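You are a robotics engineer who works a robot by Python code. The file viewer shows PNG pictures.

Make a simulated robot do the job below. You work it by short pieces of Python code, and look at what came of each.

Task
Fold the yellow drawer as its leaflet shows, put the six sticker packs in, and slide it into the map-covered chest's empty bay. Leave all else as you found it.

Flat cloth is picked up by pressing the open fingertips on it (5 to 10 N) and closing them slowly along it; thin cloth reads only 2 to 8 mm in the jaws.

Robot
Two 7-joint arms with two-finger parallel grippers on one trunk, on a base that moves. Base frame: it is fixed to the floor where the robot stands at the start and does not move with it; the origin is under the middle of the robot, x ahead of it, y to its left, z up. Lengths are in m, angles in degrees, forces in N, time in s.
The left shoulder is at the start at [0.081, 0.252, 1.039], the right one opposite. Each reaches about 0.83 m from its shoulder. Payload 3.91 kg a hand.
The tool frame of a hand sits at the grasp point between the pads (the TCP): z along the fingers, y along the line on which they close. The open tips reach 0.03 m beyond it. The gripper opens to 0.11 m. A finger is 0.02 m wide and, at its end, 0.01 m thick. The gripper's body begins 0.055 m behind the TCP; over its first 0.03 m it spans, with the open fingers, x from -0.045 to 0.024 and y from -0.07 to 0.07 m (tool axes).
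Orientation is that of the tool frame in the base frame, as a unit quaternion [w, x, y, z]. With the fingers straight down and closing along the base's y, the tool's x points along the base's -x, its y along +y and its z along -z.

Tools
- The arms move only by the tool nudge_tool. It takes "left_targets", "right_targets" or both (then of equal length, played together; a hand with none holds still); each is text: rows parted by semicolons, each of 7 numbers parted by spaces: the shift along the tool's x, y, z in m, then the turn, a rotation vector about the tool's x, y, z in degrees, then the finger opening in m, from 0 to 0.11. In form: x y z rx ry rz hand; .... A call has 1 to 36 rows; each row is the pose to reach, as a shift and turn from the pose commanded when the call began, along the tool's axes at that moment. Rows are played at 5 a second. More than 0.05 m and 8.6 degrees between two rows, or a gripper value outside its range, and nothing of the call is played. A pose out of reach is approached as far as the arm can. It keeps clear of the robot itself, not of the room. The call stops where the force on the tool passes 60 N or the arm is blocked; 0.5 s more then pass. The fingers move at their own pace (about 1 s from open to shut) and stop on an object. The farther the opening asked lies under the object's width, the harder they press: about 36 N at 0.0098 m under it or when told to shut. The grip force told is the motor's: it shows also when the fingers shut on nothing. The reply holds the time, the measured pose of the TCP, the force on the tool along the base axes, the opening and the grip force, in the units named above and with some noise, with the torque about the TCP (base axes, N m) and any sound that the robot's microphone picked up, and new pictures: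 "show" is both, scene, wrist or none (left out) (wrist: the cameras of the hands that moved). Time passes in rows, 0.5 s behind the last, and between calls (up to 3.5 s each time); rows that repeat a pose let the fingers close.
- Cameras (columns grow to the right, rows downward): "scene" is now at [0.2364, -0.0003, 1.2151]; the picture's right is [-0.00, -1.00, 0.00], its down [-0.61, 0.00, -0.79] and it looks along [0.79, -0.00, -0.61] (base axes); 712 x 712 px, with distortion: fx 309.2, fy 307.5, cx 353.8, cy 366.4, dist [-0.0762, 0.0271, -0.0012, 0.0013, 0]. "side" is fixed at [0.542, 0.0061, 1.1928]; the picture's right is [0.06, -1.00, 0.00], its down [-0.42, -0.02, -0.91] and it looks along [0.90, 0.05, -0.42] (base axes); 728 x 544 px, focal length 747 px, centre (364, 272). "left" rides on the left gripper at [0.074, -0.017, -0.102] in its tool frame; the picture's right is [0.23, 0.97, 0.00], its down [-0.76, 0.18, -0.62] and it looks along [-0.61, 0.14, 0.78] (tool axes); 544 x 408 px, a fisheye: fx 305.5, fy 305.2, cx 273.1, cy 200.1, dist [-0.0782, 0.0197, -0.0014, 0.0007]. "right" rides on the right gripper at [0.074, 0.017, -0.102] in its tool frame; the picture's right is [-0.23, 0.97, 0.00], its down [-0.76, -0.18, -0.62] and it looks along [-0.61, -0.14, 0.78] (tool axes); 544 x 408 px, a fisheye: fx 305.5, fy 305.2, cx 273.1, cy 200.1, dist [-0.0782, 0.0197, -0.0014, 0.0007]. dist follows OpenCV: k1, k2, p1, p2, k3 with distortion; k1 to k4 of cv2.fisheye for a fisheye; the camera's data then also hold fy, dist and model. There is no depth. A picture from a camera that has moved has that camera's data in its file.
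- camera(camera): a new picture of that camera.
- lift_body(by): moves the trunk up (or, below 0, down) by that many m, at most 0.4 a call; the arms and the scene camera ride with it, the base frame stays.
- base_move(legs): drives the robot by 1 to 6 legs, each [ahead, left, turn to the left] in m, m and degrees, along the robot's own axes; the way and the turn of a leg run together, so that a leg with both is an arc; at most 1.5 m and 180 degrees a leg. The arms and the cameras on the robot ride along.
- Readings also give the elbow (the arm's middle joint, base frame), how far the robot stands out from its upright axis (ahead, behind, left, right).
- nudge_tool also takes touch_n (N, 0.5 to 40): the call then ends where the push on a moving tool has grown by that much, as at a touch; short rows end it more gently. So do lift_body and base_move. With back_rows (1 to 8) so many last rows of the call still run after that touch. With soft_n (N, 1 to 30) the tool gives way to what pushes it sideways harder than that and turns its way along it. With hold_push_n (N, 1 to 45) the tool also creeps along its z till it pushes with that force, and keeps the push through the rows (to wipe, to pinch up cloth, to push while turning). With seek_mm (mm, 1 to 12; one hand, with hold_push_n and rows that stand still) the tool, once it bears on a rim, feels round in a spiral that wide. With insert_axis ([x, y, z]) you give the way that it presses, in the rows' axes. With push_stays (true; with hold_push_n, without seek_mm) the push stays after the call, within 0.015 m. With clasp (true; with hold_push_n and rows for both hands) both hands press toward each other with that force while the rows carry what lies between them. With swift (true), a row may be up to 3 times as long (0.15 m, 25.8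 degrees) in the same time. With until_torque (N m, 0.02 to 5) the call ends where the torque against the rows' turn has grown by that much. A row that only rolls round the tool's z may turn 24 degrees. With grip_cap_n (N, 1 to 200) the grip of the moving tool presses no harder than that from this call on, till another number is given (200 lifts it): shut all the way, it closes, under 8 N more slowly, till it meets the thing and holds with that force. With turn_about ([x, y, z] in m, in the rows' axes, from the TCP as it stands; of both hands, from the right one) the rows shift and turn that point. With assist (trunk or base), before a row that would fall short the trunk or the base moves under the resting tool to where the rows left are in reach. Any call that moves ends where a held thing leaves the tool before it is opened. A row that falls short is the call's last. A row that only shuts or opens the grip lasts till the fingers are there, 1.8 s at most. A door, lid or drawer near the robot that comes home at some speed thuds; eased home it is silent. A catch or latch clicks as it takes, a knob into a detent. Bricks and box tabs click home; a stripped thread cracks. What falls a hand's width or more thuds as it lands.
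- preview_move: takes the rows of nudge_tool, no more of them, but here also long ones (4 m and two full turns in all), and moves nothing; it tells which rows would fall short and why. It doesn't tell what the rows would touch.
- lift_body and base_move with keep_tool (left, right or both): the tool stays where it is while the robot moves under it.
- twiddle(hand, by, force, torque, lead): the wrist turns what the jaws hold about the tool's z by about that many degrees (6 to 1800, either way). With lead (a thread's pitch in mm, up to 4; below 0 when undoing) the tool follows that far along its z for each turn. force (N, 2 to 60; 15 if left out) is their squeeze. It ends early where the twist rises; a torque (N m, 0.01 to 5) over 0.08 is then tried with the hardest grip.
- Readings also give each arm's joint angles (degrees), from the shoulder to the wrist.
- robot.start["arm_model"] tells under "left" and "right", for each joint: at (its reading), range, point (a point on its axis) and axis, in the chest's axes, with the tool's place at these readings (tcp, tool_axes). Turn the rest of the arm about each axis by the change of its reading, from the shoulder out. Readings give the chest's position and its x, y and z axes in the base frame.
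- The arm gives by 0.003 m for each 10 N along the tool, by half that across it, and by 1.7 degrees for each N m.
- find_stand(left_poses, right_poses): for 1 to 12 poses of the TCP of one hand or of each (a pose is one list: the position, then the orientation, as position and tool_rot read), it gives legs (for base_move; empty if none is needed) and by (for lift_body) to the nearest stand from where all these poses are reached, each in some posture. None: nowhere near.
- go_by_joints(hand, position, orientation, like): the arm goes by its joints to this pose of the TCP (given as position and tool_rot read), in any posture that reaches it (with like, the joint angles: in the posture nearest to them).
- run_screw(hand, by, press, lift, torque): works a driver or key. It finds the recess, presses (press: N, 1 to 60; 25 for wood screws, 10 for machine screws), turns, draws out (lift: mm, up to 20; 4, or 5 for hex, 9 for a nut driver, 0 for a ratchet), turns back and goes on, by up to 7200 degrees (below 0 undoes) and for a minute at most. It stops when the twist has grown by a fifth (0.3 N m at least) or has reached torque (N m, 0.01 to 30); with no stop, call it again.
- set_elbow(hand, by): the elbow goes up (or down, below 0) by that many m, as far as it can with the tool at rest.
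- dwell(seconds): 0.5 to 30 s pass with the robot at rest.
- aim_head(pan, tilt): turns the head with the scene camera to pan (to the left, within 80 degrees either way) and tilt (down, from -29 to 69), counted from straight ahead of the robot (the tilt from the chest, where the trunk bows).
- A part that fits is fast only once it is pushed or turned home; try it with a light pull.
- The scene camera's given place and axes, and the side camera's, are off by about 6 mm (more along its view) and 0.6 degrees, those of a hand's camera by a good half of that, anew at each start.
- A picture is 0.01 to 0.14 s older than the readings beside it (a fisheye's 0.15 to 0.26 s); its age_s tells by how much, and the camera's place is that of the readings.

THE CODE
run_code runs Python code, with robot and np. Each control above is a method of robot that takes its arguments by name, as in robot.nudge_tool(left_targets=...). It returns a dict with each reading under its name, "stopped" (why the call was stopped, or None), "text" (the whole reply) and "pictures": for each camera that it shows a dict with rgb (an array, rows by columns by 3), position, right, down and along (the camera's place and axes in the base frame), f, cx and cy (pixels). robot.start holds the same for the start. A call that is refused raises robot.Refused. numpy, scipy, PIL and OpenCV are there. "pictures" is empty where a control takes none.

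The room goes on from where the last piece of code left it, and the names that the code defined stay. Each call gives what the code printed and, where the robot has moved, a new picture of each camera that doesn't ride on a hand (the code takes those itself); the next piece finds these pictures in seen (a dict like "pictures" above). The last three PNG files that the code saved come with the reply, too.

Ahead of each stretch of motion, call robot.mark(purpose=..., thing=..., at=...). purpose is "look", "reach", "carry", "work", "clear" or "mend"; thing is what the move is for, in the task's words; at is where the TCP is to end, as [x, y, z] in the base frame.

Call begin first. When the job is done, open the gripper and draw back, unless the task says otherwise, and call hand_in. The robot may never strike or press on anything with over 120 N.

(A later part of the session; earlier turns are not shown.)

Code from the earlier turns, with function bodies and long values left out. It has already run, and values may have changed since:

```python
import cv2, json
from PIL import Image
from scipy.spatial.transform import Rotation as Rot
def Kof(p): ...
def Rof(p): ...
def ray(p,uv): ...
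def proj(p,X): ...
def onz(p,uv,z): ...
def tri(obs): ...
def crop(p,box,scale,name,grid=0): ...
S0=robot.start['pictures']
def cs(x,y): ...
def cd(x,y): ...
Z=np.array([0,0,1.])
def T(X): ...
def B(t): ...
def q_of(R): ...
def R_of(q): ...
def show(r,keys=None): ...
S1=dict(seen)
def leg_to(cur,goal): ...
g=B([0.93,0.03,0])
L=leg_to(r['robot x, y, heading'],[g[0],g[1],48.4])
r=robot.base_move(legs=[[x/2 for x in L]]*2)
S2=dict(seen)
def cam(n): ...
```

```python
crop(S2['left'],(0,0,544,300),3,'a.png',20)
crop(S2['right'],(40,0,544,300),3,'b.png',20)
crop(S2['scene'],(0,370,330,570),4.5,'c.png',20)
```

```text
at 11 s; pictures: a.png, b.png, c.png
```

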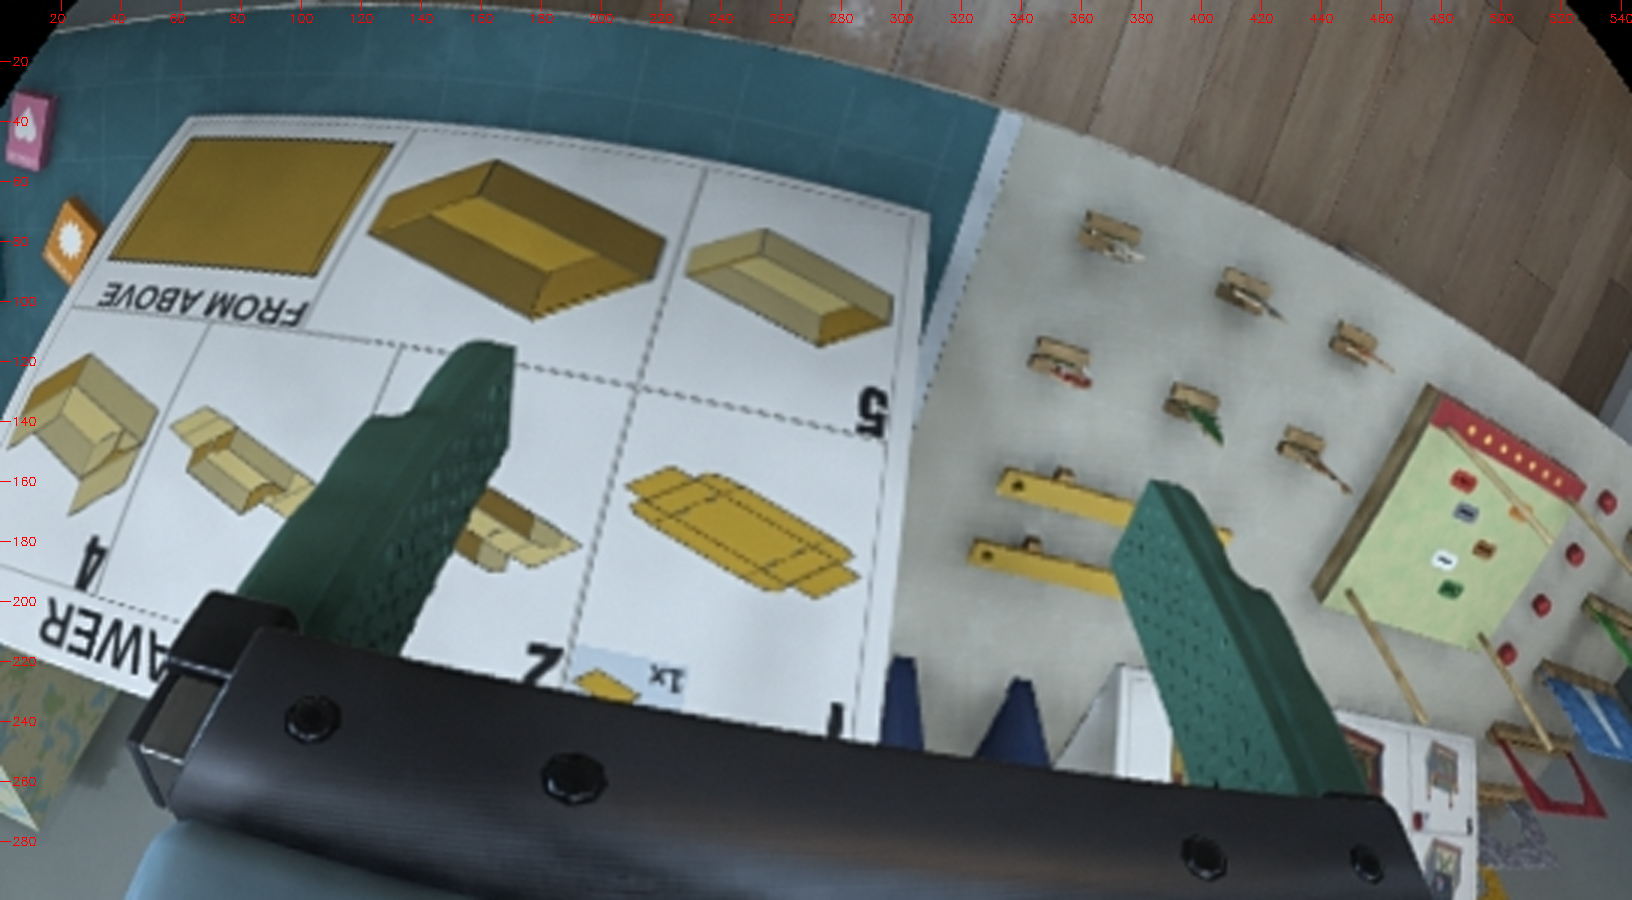

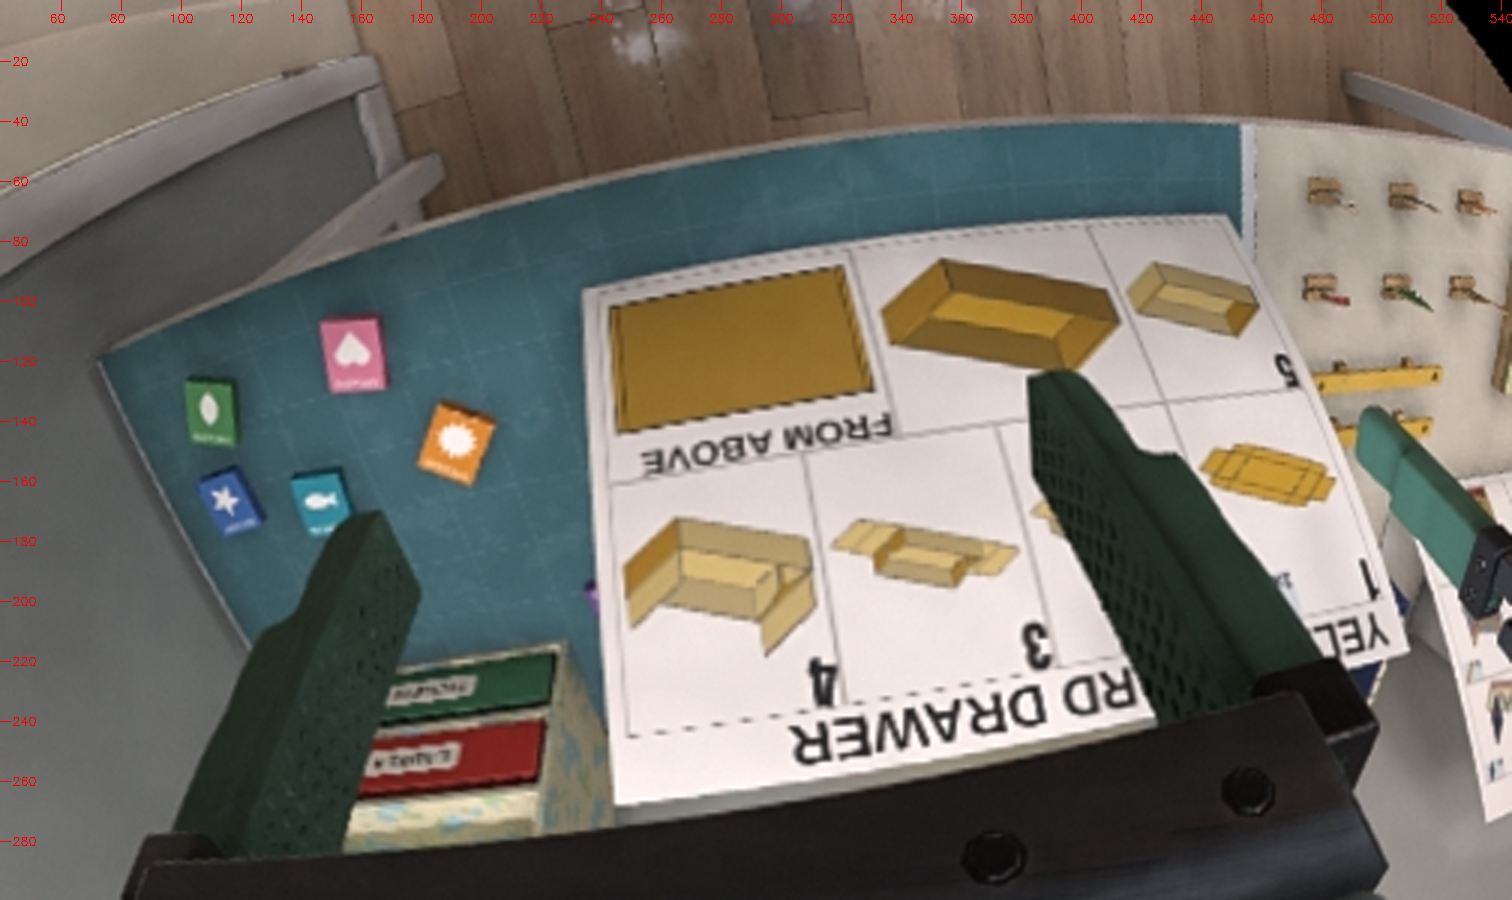

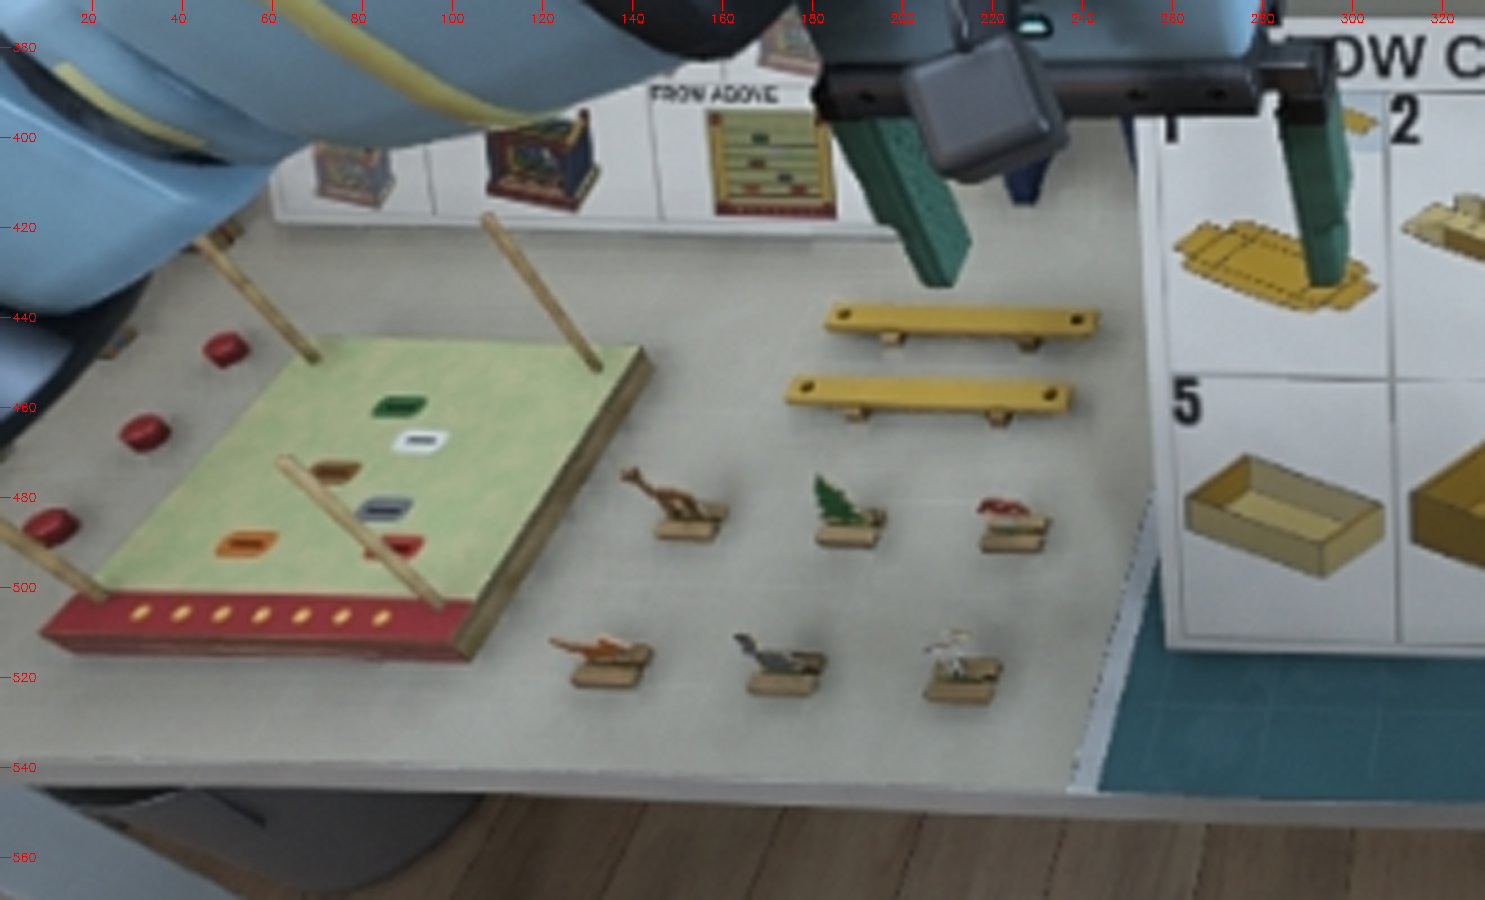

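```python
from scipy.optimize import least_squares
def cc(x0,y0,s): return lambda x,y:(x0+(x+.5)/s-.5,y0+(y+.5)/s-.5)
OBS=[]
def add(name,p,f,d,w=1.0):
    for k,v in d.items(): OBS.append((name,p,k,np.array(f(*v)),w))
add('scene',S0['scene'],cc(220,170,4),dict(leafTL=(551,186),leafTR=(918,96),leafBL=(732,683),leafBR=(1028,470),tealc=(803,744),matc=(1241,384),pink=(1102,411),green=(1142,376),blue=(1077,352),teal=(1027,367),b1R=(413,625),b1L=(238,718),b2R=(469,653),b2L=(294,752),slotA=(399,489),slotB=(467,514),slotC=(551,416),inner=(391,579),foot=(503,582),chBL=(693,102),chBR=(822,78),chFR=(950,95),wedge=(592,546)))
add('scene',S1['scene'],cc(240,220,5),dict(leafTL=(581,347),leafTR=(954,173),leafBL=(759,798),tealc=(823,866),b1R=(447,737),b2R=(503,769),b2L=(341,884),slotA=(432,566),slotB=(498,596),slotC=(582,470),inner=(424,678),foot=(535,683),chBL=(735,132),chBR=(873,82),chFL=(876,168),chFR=(1008,111),blue=(1143,381),wedge=(626,641)))
add('scene',S2['scene'],cc(230,350,3.4),dict(leafBL=(99,556),leafBR=(784,567),tealc=(48,665),matc=(1437,670),pink=(1034,564),green=(1226,548),blue=(1196,441),teal=(1071,415),orange=(915,444)))
add('scene',S2['scene'],cc(0,370,4.5),dict(b1R=(1077,320),b1L=(843,315),b2R=(1050,394),b2L=(807,387)))
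add('left',S2['left'],cc(0,0,3),dict(leafBL=(929,213),leafBR=(188,117),tealc=(1001,109),b2R=(1018,485),b1R=(987,554),orange=(70,238),pink=(27,124)))
add('right',S2['right'],cc(40,0,3),dict(leafBR=(583,289),leafBL=(1227,215),leafTR=(615,805),leafTL=(1408,651),tealc=(1241,124),matc=(101,359),pink=(352,352),green=(209,409),blue=(225,500),teal=(321,500),orange=(457,440),b2L=(1436,375)))
add('side',S0['side'],cc(200,30,2.5),dict(slotA=(295,849),slotB=(431,921),slotC=(603,678),leafTL=(657,326),inner=(249,1107),foot=(499,1137),chBL=(882,97),chBR=(1100,50),chFL=(1163,141),b1R=(285,1281),wedge=(697,1031)))
CN=['scene','side','left','right']; CAL={n:np.zeros(6) for n in CN}
def fix(p,n,c=None):
    c=CAL[n] if c is None else c
    R=Rof(p); R2=Rot.from_rotvec(c[:3]).as_matrix()@R
    q=dict(p); q['right'],q['down'],q['along']=R2; q['position']=np.array(p['position'])+c[3:]@R; return q
def bundle(OBS,known={},flat=[]):
    names=sorted(set(o[2] for o in OBS)); X0=[]
    for k in names:
        ob=[(o[1],o[3]) for o in OBS if o[2]==k]
        X0.append(tri(ob)[0] if len(ob)>1 else (known[k] if k in known else onz(*ob[0],0.82)))
    def res(x):
        c={n:x[6*i:6*i+6] for i,n in enumerate(CN)}; P=x[25:].reshape(-1,3); out=[]; cache={}
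        for n,p,k,uv,w in OBS:
            if id(p) not in cache: cache[id(p)]=fix(p,n,c[n])
            out+=list((proj(cache[id(p)],P[names.index(k)])-uv)*w/0.6)
        for n in CN:
            s=1 if n in('scene','side') else 0.6
            out+=list(c[n][:3]/np.radians(0.45*s))+list(c[n][3:]/(0.0045*s))
        for k in flat: out.append((P[names.index(k)][2]-x[24])/0.0015)
        for k,v in known.items(): out+=list((P[names.index(k)]-v)/0.001)
        out.append((x[24]-0.82)/1)
        return np.array(out)
    s=least_squares(res,np.r_[np.zeros(24),0.82,np.ravel(X0)],loss='soft_l1')
    for i,n in enumerate(CN): CAL[n]=s.x[6*i:6*i+6]; print(n,np.degrees(CAL[n][:3]),CAL[n][3:])
    P=dict(zip(names,s.x[25:].reshape(-1,3))); print('z',s.x[24])
    for k in names: print(k,T(P[k]),[round(float(np.linalg.norm(proj(fix(o[1],o[0]),P[k])-o[3])),1) for o in OBS if o[2]==k])
    return P
P=bundle(OBS,flat=['tealc','matc','slotA','slotB','slotC','inner','foot'])
```

```text
scene [ 0.5343 -0.6671 -0.5066] [ 0.0046 -0.0025 -0.    ]
side [0.0003 0.0618 0.1396] [-0.      0.0014  0.0033]
left [0.0908 0.3046 0.1429] [-0.0024  0.0015 -0.0019]
right [ 0.005   0.0685 -0.1138] [-0.0002 -0.0013  0.0016]
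z 0.8002908591491279
b1L [0.5069 0.6569 0.8156] [0.0, 0.1]
b1R [0.6445 0.6539 0.8163] [0.2, 0.2, 0.3, 0.3, 0.1]
b2L [0.5064 0.6074 0.8146] [0.3, 0.5, 0.4, 0.3]
b2R [0.6432 0.6045 0.816 ] [0.2, 0.1, 0.2, 0.1]
blue [1.4568 0.5355 0.8129] [0.7, 0.7, 0.2, 0.7]
chBL [1.2475 0.8755 1.0243] [0.3, 0.2, 0.0]
chBR [1.4766 0.8734 1.0232] [0.3, 0.2, 0.2]
chFL [1.2489 0.7297 1.0227] [0.2, 0.0]
chFR [1.4822 0.7301 1.0211] [0.0, 0.0]
foot [0.7401 0.6638 0.8007] [0.8, 0.3, 0.2]
green [1.4335 0.4624 0.8115] [0.7, 0.3, 0.1]
inner [0.6949 0.7284 0.8005] [0.4, 0.2, 0.1]
leafBL [0.7337 0.4715 0.8063] [0.4, 0.7, 0.1, 0.1, 0.2]
leafBR [1.1534 0.4618 0.808 ] [0.1, 0.5, 0.7, 0.2]
leafTL [0.7389 0.6213 1.0658] [0.3, 0.1, 0.1, 0.1]
leafTR [1.1555 0.6119 1.0678] [0.4, 0.1, 0.2]
matc [1.5209 0.3934 0.7999] [0.2, 0.3, 0.8]
orange [1.2611 0.5381 0.8143] [0.2, 0.1, 0.0]
pink [1.3069 0.4566 0.8132] [0.8, 0.7, 0.3, 0.7]
slotA [0.8045 0.8296 0.8004] [0.5, 0.4, 0.0]
slotB [0.8073 0.7592 0.8003] [0.3, 0.2, 0.1]
slotC [0.9997 0.8381 0.8004] [0.2, 0.4, 0.1]
teal [1.3788 0.5572 0.8127] [0.2, 0.3, 0.4]
tealc [0.7146 0.4091 0.7998] [0.3, 0.4, 0.7, 0.3, 0.1]
wedge [0.8231 0.6514 0.8018] [0.2, 0.8, 0.1]
at 11 s; pictures: none, as the robot has not moved
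```

```python
th=np.radians(-42.72); U=np.array([np.cos(th),np.sin(th),0]); V=np.array([-np.sin(th),np.cos(th),0])
for k in P: print(k,T(P[k]))
def ortho(p,u0,u1,v0,v1,z,s,name=None,grid=0.05):
    us=u0+(np.arange(int(round((u1-u0)*s)))+.5)/s; vs=v1-(np.arange(int(round((v1-v0)*s)))+.5)/s
    uu,vv=np.meshgrid(us,vs); X=B(np.stack([uu,vv,np.full_like(uu,z)],-1)).reshape(-1,3)
    m=proj(p,X).astype(np.float32).reshape(len(vs),len(us),2)
    im=cv2.remap(p['rgb'],m[...,0],m[...,1],cv2.INTER_CUBIC)
    if grid:
        for u in np.arange(np.ceil(u0/grid)*grid,u1,grid):
            X=int((u-u0)*s); cv2.line(im,(X,0),(X,12),(255,0,0),1); cv2.putText(im,'%.2f'%u,(X-14,24),0,0.4,(255,0,0),1)
            for v in np.arange(np.ceil(v0/grid)*grid,v1,grid): cv2.circle(im,(X,int((v1-v)*s)),1,(255,0,0),-1)
        for v in np.arange(np.ceil(v0/grid)*grid,v1,grid):
            Y=int((v1-v)*s); cv2.line(im,(0,Y),(12,Y),(255,0,0),1); cv2.putText(im,'%.2f'%v,(14,Y+4),0,0.4,(255,0,0),1)
    if name: Image.fromarray(im).save(name)
    return im
ortho(fix(S0['side'],'side'),0.62,1.2,0.62,1.0,0.802,2500,'a.png')
ortho(fix(S2['scene'],'scene'),0.0,1.6,0.35,1.0,0.802,1000,'b.png')
crop(S0['side'],(220,330,440,490),6,'c.png',20)
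```

```text
b1L [0.494  0.6667 0.8156]
b1R [0.6316 0.6664 0.8163]
b2L [0.4944 0.6172 0.8146]
b2R [0.6313 0.6169 0.816 ]
blue [1.446  0.5639 0.8129]
chBL [1.2302 0.8997 1.0243]
chBR [1.4592 0.9021 1.0232]
chFL [1.2344 0.754  1.0227]
chFR [1.4677 0.7589 1.0211]
foot [0.7269 0.6782 0.8007]
green [1.4242 0.4904 0.8115]
inner [0.6805 0.7418 0.8005]
leafBL [0.7243 0.4857 0.8063]
leafBR [1.1442 0.4842 0.808 ]
leafTL [0.7266 0.6356 1.0658]
leafTR [1.1433 0.6344 1.0678]
matc [1.5129 0.423  0.7999]
orange [1.2503 0.5626 0.8143]
pink [1.2977 0.4821 0.8132]
slotA [0.7882 0.8451 0.8004]
slotB [0.7924 0.7748 0.8003]
slotC [0.9831 0.8575 0.8004]
teal [1.3677 0.5841 0.8127]
tealc [0.7064 0.423  0.7998]
wedge [0.8102 0.6674 0.8018]
at 11 s; pictures: a.png, b.png, c.png
```

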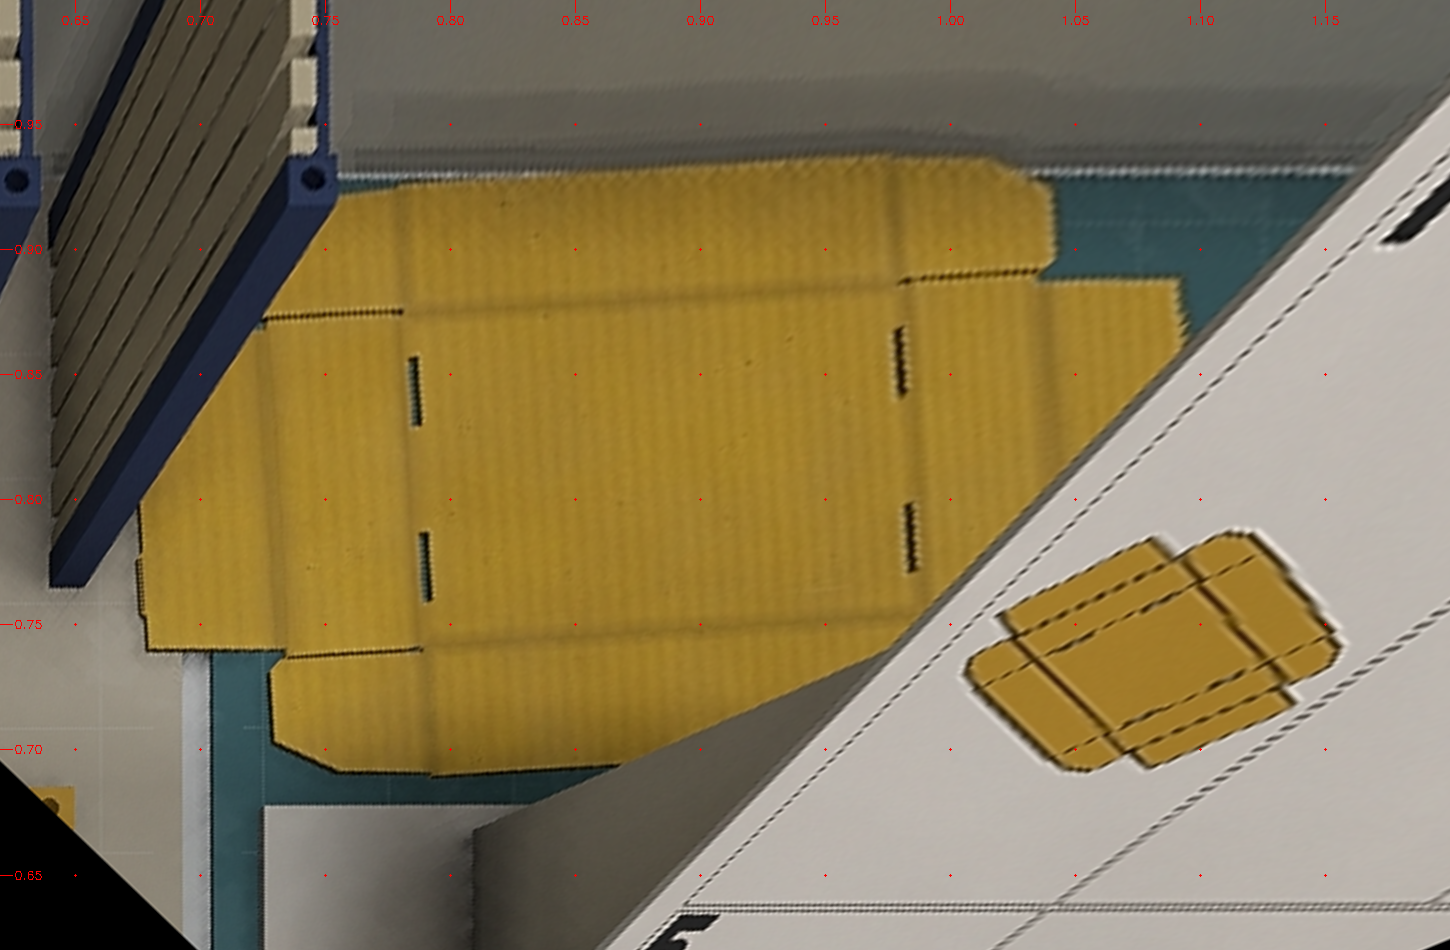

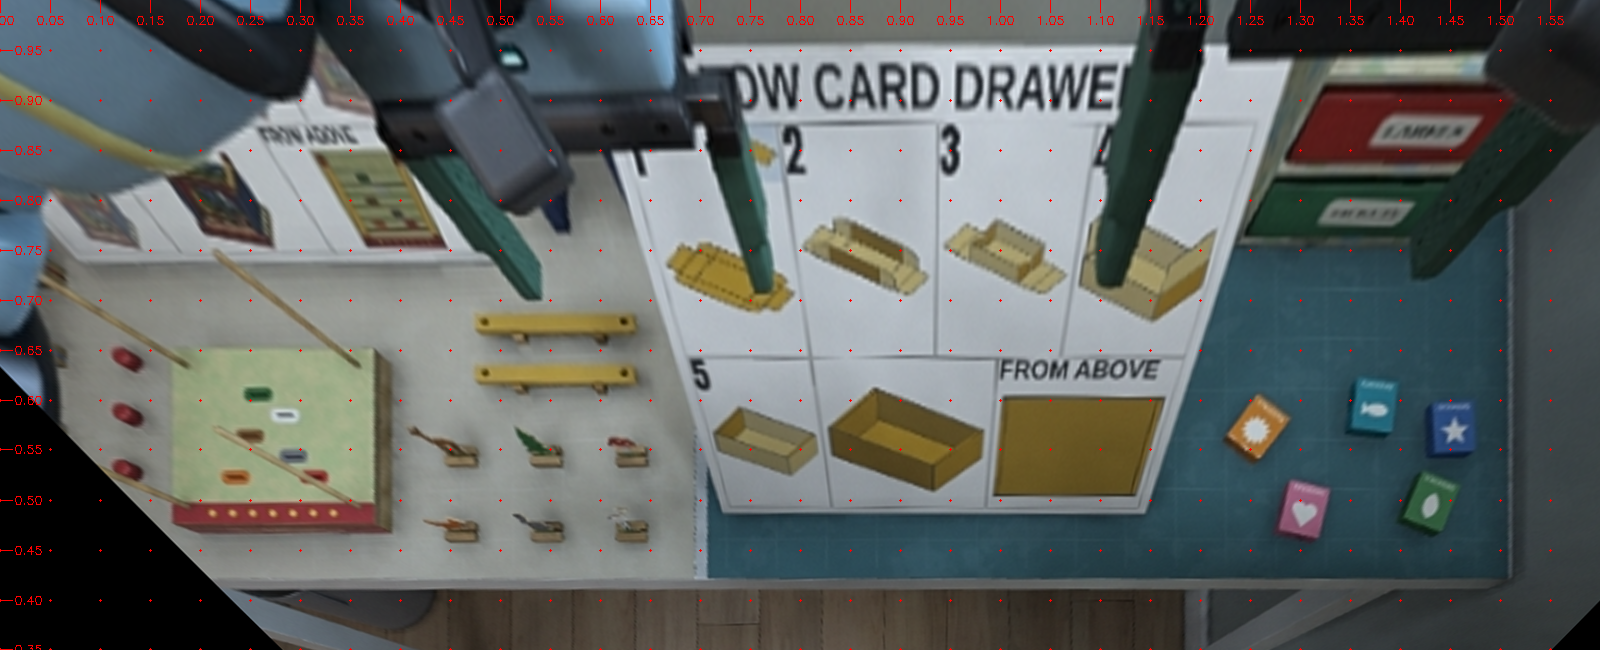

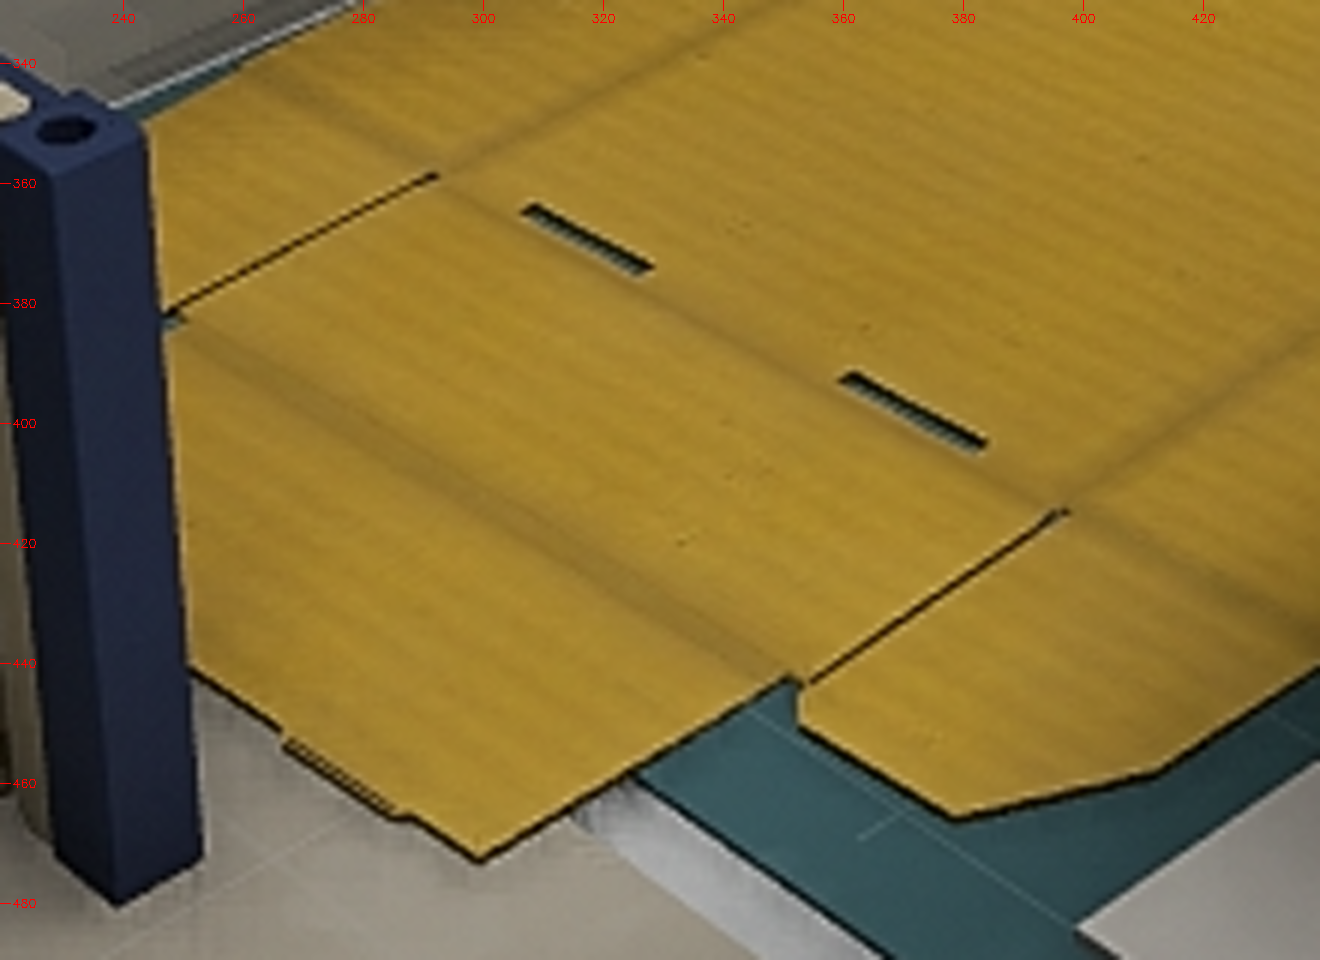

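```python
AM=robot.start['arm_model']; ST=dict(r)
MB=np.c_[U,V,Z]   # table axes -> base
def fk(h,q):
    m=AM[h]; R=np.eye(3); t=np.zeros(3); pts=[]
    for i in range(7):
        p=np.array(m['point'][i]); a=np.array(m['axis'][i]); a=a/np.linalg.norm(a)
        pts.append(R@p+t)
        Ri=Rot.from_rotvec(a*np.radians(q[i]-m['at'][i])).as_matrix()
        t=R@(p-Ri@p)+t; R=R@Ri
    return np.array(pts),R@np.array(m['tcp'])+t,R,m['tool_axes']
def chest(s): return MB.T@np.array(s['chest position']),MB.T@np.array(s['chest axes']).T
for h in('left','right'):
    c,C=chest(ST); pts,tcp,R,ta=fk(h,ST[h+'_joint angles'])
    print(h,c+C@tcp,T(ST[h+'_position'])); print(C@R@np.array(ta)); print(MB.T@R_of(ST[h+'_tool_rot'])); print(c+pts@C.T)
print(T(np.array(list(ST['robot x, y, heading'][:2])+[0])))
p=fix(S1['scene'],'scene')
for z in(0.2,0.3,0.6,0.8,1.1): print(z,onz(p,(500,710),z))
crop(S1['scene'],(300,400,712,712),3,'a.png',20)
crop(S0['side'],(430,130,728,544),3,'b.png',20)
```

```text
left [0.7802 0.4655 1.1371] [0.7787 0.4641 1.1383]
[[ 0.0121 -0.9996  0.0268]
 [-0.3892 -0.0294 -0.9206]
 [ 0.921   0.0007 -0.3894]]
[[ 0.0287 -0.9996 -0.0003]
 [-0.9996 -0.0287  0.0045]
 [-0.0045  0.0002 -1.    ]]
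[[0.7436 0.07   1.2456]
 [0.6737 0.0679 1.2456]
 [0.6197 0.1505 1.2307]
 [0.5163 0.36   1.2068]
 [0.5955 0.4134 1.2449]
 [0.7804 0.465  1.3271]
 [0.7804 0.4652 1.2721]]
right [1.0565 0.4003 1.225 ] [1.0572 0.3992 1.2252]
[[ 0.0131 -0.9996  0.0276]
 [-0.3884 -0.0305 -0.9209]
 [ 0.9213  0.0014 -0.3886]]
[[ 0.0305 -0.9995 -0.0011]
 [-0.9995 -0.0305  0.0026]
 [-0.0026  0.001  -1.    ]]
[[1.1075 0.0809 1.2454]
 [1.1775 0.083  1.2454]
 [1.2303 0.1676 1.2499]
 [1.3314 0.378  1.2757]
 [1.2458 0.4044 1.326 ]
 [1.0569 0.3998 1.415 ]
 [1.0568 0.3999 1.36  ]]
[0.925 0.06  0.   ]
0.2 [ 0.1612 -0.4043  0.2   ]
0.3 [ 0.1583 -0.3721  0.3   ]
0.6 [ 0.1496 -0.2755  0.6   ]
0.8 [ 0.1439 -0.2111  0.8   ]
1.1 [ 0.1352 -0.1144  1.1   ]
at 11 s; pictures: a.png, b.png
```

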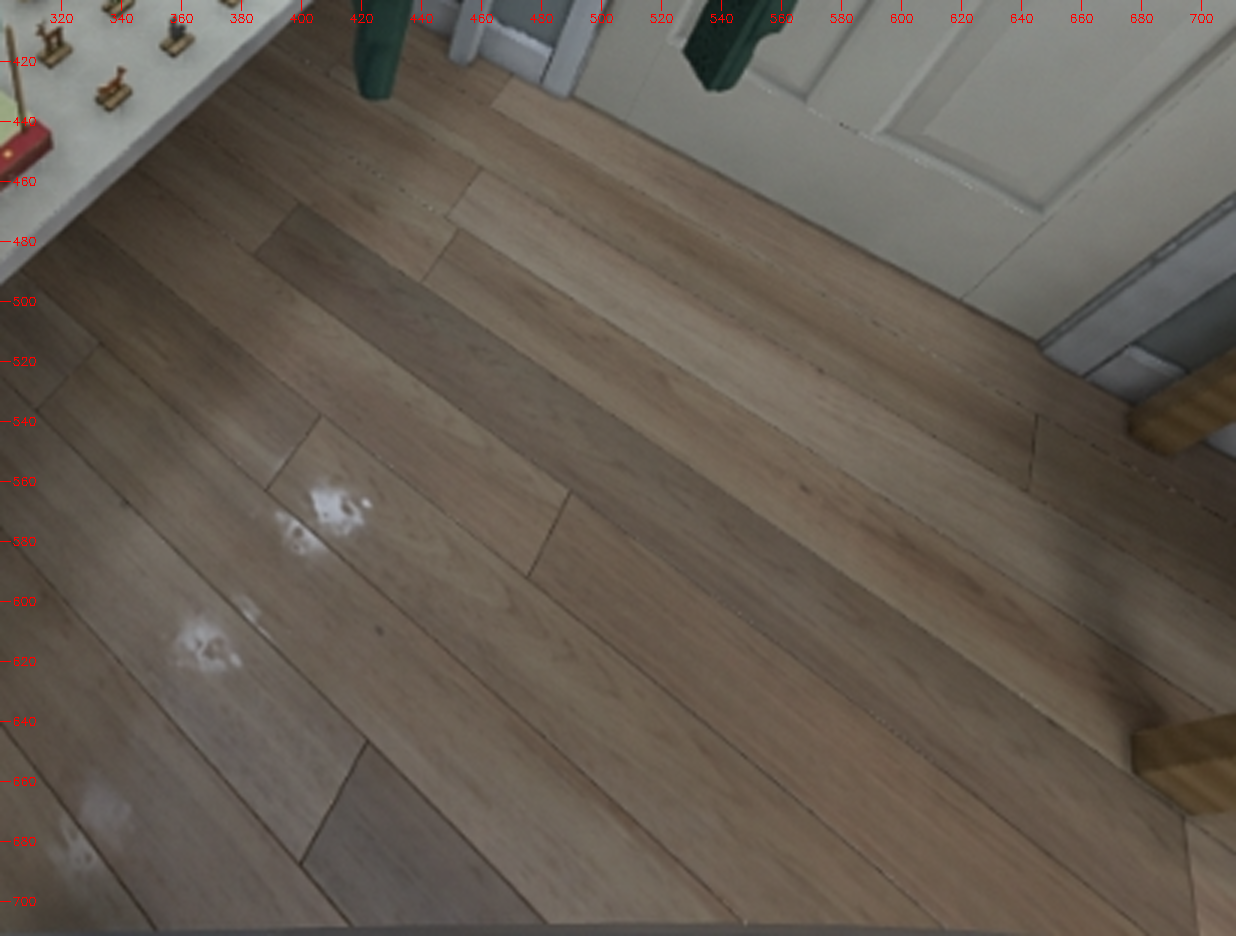

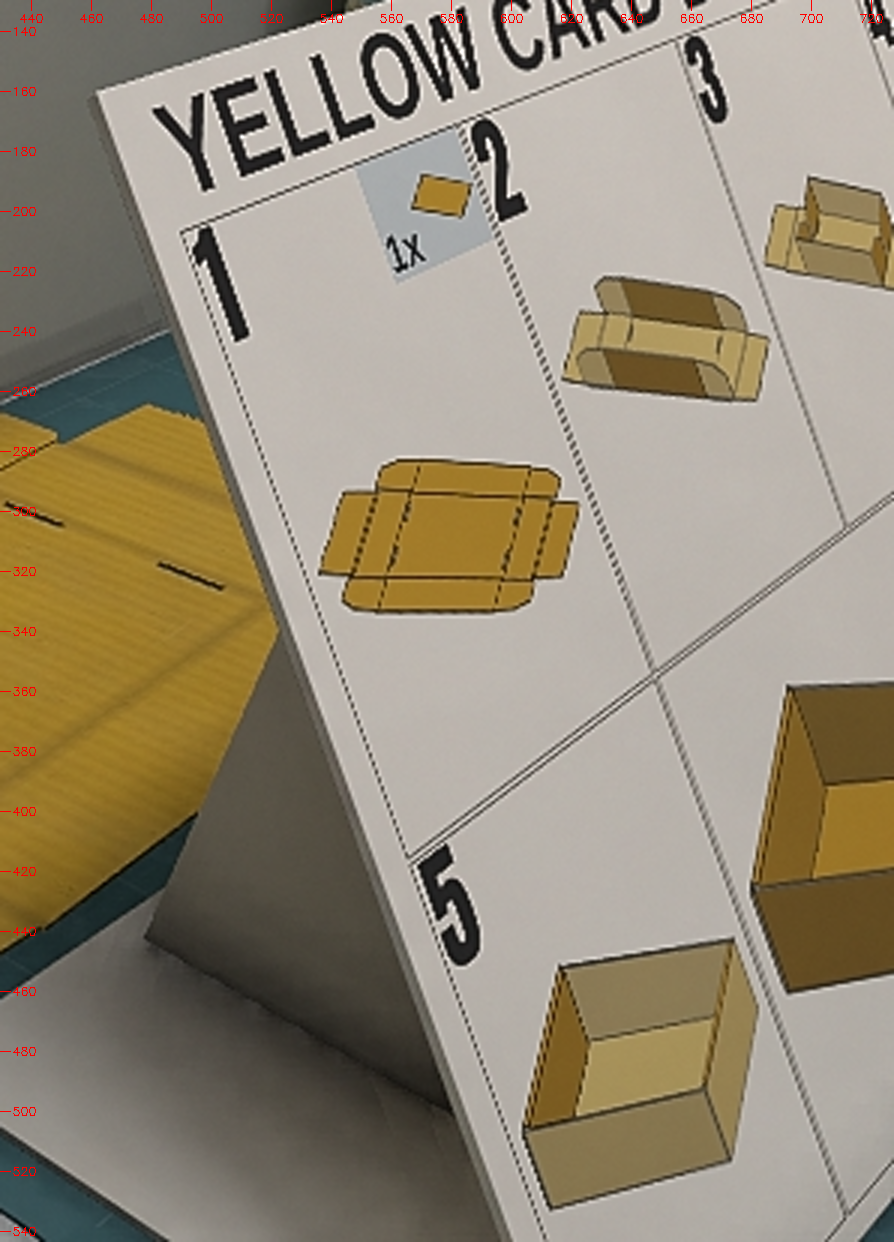

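```python
def onplane(p,uv,n,d):
    o=T(p['position']); D=T(ray(p,uv)); n=np.array(n,float); return o+D*((d-o@n)/(D@n))
sdf=fix(S0['side'],'side')
a=onplane(sdf,(478.5,441.5),(1,0,0),0.81); b=onplane(sdf,(522,339),(1,0,0),0.81); print(a,b,(b-a)/np.linalg.norm(b-a))
def nrm(v): v=np.array(v,float); return v/np.linalg.norm(v)
def RT(z,y=None,x=None):
    z=nrm(z)
    if y is not None: y=np.array(y,float); y=nrm(y-z*(y@z)); x=np.cross(y,z)
    else: x=np.array(x,float); x=nrm(x-z*(x@z)); y=np.cross(z,x)
    return np.c_[x,y,z]
def pose(p,R): return [float(v) for v in B(p)]+[float(v) for v in q_of(MB@R)]
dn=nrm([0,-0.150,-0.260]); nb=np.array([0,dn[2],-dn[1]]); print(dn,nb)
for phi in (30,45,60):
  z=np.cos(np.radians(phi))*dn+np.sin(np.radians(phi))*np.array([1,0,0])
  for s in(1,-1):
    R=RT(z,y=s*nb)
    f=robot.find_stand(left_poses=[pose([0.93,0.625,1.05],R),pose([0.93,0.86,1.07],R)])
    print(phi,s,R[:,0],f['text'].replace('\n',' '))
```

```text
[0.81   0.6674 0.8025] [0.81   0.6364 0.913 ] [ 0.     -0.2703  0.9628]
[ 0.     -0.4997 -0.8662] [ 0.     -0.8662  0.4997]
30 1 [0.866  0.2499 0.4331] legs: [[0.3, -0.075, 0.0], [0.0, 0.0, -15.0]] by: 0.0
30 -1 [-0.866  -0.2499 -0.4331] legs: [[0.3, -0.075, 0.0], [0.0, 0.0, -15.0]] by: 0.0
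45 1 [0.7071 0.3534 0.6125] legs: [[0.3, -0.075, 0.0]] by: -0.1
45 -1 [-0.7071 -0.3534 -0.6125] legs: [[0.3, -0.075, 0.0]] by: -0.1
60 1 [0.5    0.4328 0.7501] legs: [[0.3, 0.0, 0.0]] by: -0.1
60 -1 [-0.5    -0.4328 -0.7501] legs: [[0.3, 0.0, 0.0]] by: -0.1
at 11 s; pictures: scene, side
```

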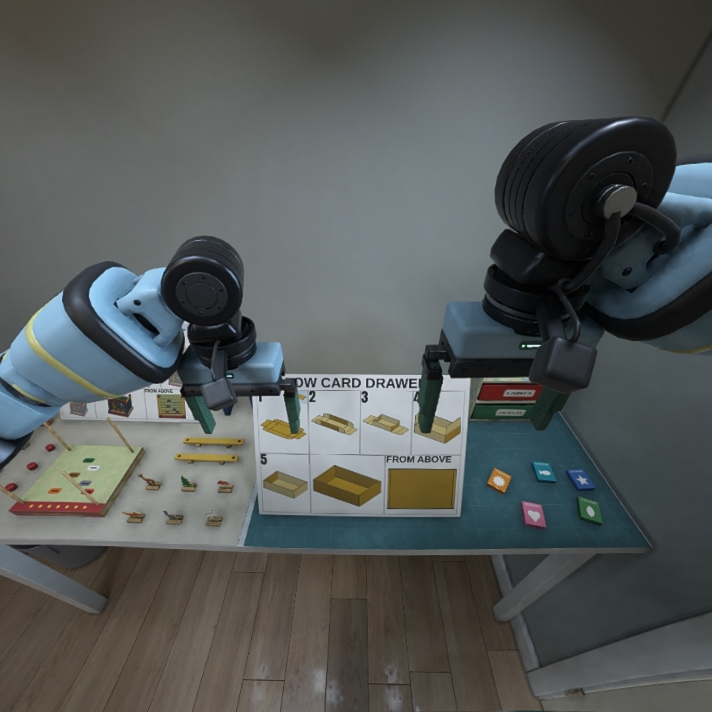

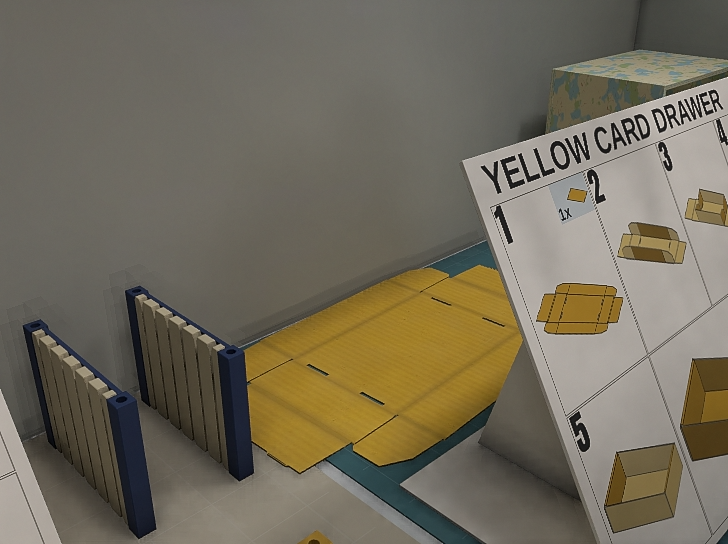

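```python
def chest_model(u,v,zc,yaw=0):
    f=(1.2492-zc)/(1.2492-1.0501); x=0.002+f*0.065; pit=np.radians(11+f*22.6)
    Rz=Rot.from_euler('z',90+yaw,degrees=True).as_matrix()
    return np.array([u,v,0])+Rz@np.array([x,0,zc]),Rz@Rot.from_euler('y',pit).as_matrix()
def FK(h,q,ch):
    c,C=ch; pts,tcp,R,ta=fk(h,q); return c+pts@C.T,c+C@tcp,C@R@np.array(ta).T
print(FK('left',ST['left_joint angles'],chest(ST))[2])
def ik(h,p,R,ch,q0,w=0.0005):
    rg=np.array(AM[h]['range']); q0=np.clip(np.array(q0,float),rg[:,0]+1.01,rg[:,1]-1.01)
    def f(q):
        _,t,Rr=FK(h,q,ch); return np.r_[(t-p)*10,Rot.from_matrix(Rr@R.T).as_rotvec()*2,w*np.radians(q-q0)*20]
    s=least_squares(f,q0,bounds=(rg[:,0]+1,rg[:,1]-1),x_scale=50,max_nfev=60); e=f(s.x)
    return s.x,np.linalg.norm(e[:3])*100,np.degrees(np.linalg.norm(e[3:6])/2)
def Rx(a): return Rot.from_euler('x',a,degrees=True).as_matrix()
def Ry(a): return Rot.from_euler('y',a,degrees=True).as_matrix()
def Rz(a): return Rot.from_euler('z',a,degrees=True).as_matrix()
for zc in(1.25,1.15,1.05):
 for vb in(0.22,0.28):
  for phi in(30,45):
    z=np.cos(np.radians(phi))*dn+np.sin(np.radians(phi))*np.array([1,0,0]); R=RT(z,y=nb); ch=chest_model(0.95,vb,zc); q=[90,31,-63,100,88,-100,0]; o=[]
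    for v in(0.63,0.78,0.82,0.86):
        q,e1,e2=ik('left',np.array([0.93,v,1.06]),R,ch,q); o.append((v,round(e1),round(e2)))
        if v==0.63: q1=q
    print(zc,vb,phi,o,q1.round(),q.round())
```

```text
[[ 0.0294 -0.9996 -0.0008]
 [-0.9995 -0.0294  0.0025]
 [-0.0025  0.0007 -1.    ]]
1.25 0.22 30 [(0.63, 0, 0), (0.78, 0, 0), (0.82, 18, 5), (0.86, 39, 10)] [ 90.  27. -82.  91. 119. -78. 158.] [ 97.  -6. -80.  11. 117. -94. 119.]
1.25 0.22 45 [(0.63, 0, 0), (0.78, 0, 0), (0.82, 7, 2), (0.86, 28, 8)] [ 87.  34. -83.  96. 124. -63. 153.] [ 94.  -3. -77.  11. 126. -90. 118.]
1.25 0.28 30 [(0.63, 0, 0), (0.78, 0, 0), (0.82, 0, 0), (0.86, 8, 2)] [ 91.  32. -85. 106. 118. -71. 166.] [  97.   -7.  -84.   11.  121. -101.  119.]
1.25 0.28 45 [(0.63, 0, 0), (0.78, 0, 0), (0.82, 0, 0), (0.86, 0, 0)] [ 87.  39. -86. 111. 121. -56. 161.] [ 92.   3. -80.  26. 130. -91. 124.]
1.15 0.22 30 [(0.63, 0, 0), (0.78, 0, 0), (0.82, 2, 1), (0.86, 24, 6)] [116.  29. -85.  98. 131. -77. 165.] [ 118.   -6.  -87.   11.  128. -104.  124.]
1.15 0.22 45 [(0.63, 0, 0), (0.78, 0, 0), (0.82, 0, 0), (0.86, 11, 3)] [109.  37. -81. 105. 131. -64. 164.] [ 114.   -3.  -80.   11.  133. -100.  125.]
1.15 0.28 30 [(0.63, 0, 0), (0.78, 0, 0), (0.82, 0, 0), (0.86, 0, 0)] [120.  33. -89. 112. 133. -68. 171.] [ 118.    5.  -89.   36.  134. -100.  135.]
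1.15 0.28 45 [(0.63, 0, 0), (0.78, 0, 0), (0.82, 0, 0), (0.86, 0, 0)] [114.  41. -85. 119. 130. -55. 170.] [112.  15. -82.  51. 137. -86. 140.]
1.05 0.22 30 [(0.63, 0, 0), (0.78, 0, 0), (0.82, 0, 0), (0.86, 18, 4)] [140.  30. -83.  99. 142. -80. 171.] [ 138.   -6.  -89.   11.  135. -112.  131.]
1.05 0.22 45 [(0.63, 0, 0), (0.78, 0, 0), (0.82, 0, 0), (0.86, 2, 0)] [135.  37. -80. 107. 141. -65. 171.] [ 135.   -3.  -83.   11.  140. -107.  132.]
1.05 0.28 30 [(0.63, 0, 0), (0.78, 0, 0), (0.82, 0, 0), (0.86, 0, 0)] [151.  33. -93. 112. 150. -68. 171.] [ 142.    8.  -96.   44.  147. -101.  143.]
1.05 0.28 45 [(0.63, 0, 0), (0.78, 0, 0), (0.82, 0, 0), (0.86, 0, 0)] [146.  41. -90. 120. 148. -54. 171.] [138.  18. -91.  58. 150. -85. 146.]
at 11 s; pictures: none, as the robot has not moved
```

```python
def vline(p,pts):
    o=T(p['position'])[:2]; d=np.mean([nrm(T(ray(p,uv))[:2]) for uv in pts],0); return o,nrm(d)
def darkest(p,y,x0,x1):
    g=p['rgb'][y-2:y+3,x0:x1].astype(float).mean((0,2)); return (x0+int(np.argmin(cv2.GaussianBlur(g[None],(3,1),0)[0])),y)
Ls=[]
for p,n,pts in [(S0['scene'],'scene',[(60,430,450),(150,420,440)]),(S1['scene'],'scene',[(60,425,445),(180,410,430)]),(S2['scene'],'scene',[(50,680,705),(90,660,685)]),(S0['side'],'side',[(10,630,650),(40,625,645)])]:
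    uv=[darkest(p,*a) for a in pts]; print(uv); Ls.append(vline(fix(p,n),uv))
A=sum(np.eye(2)-np.outer(d,d) for o,d in Ls); b=sum((np.eye(2)-np.outer(d,d))@o for o,d in Ls); c=np.linalg.solve(A,b); print(c,[float(np.cross(d,c-o)) for o,d in Ls])
print(T(onz(fix(S2['right'],'right'),cc(40,0,3)(586,585),0.812)))
```

```text
[(439, 60), (429, 150)]
[(433, 60), (420, 180)]
[(702, 50), (679, 90)]
[(640, 10), (635, 40)]
[1.5193 0.9409] [0.00036791072407593717, 0.000472075265108729, -0.00013491586091129992, -0.0007159340954734361]
[1.1996 0.697  0.812 ]
at 11 s; pictures: none, as the robot has not moved
```

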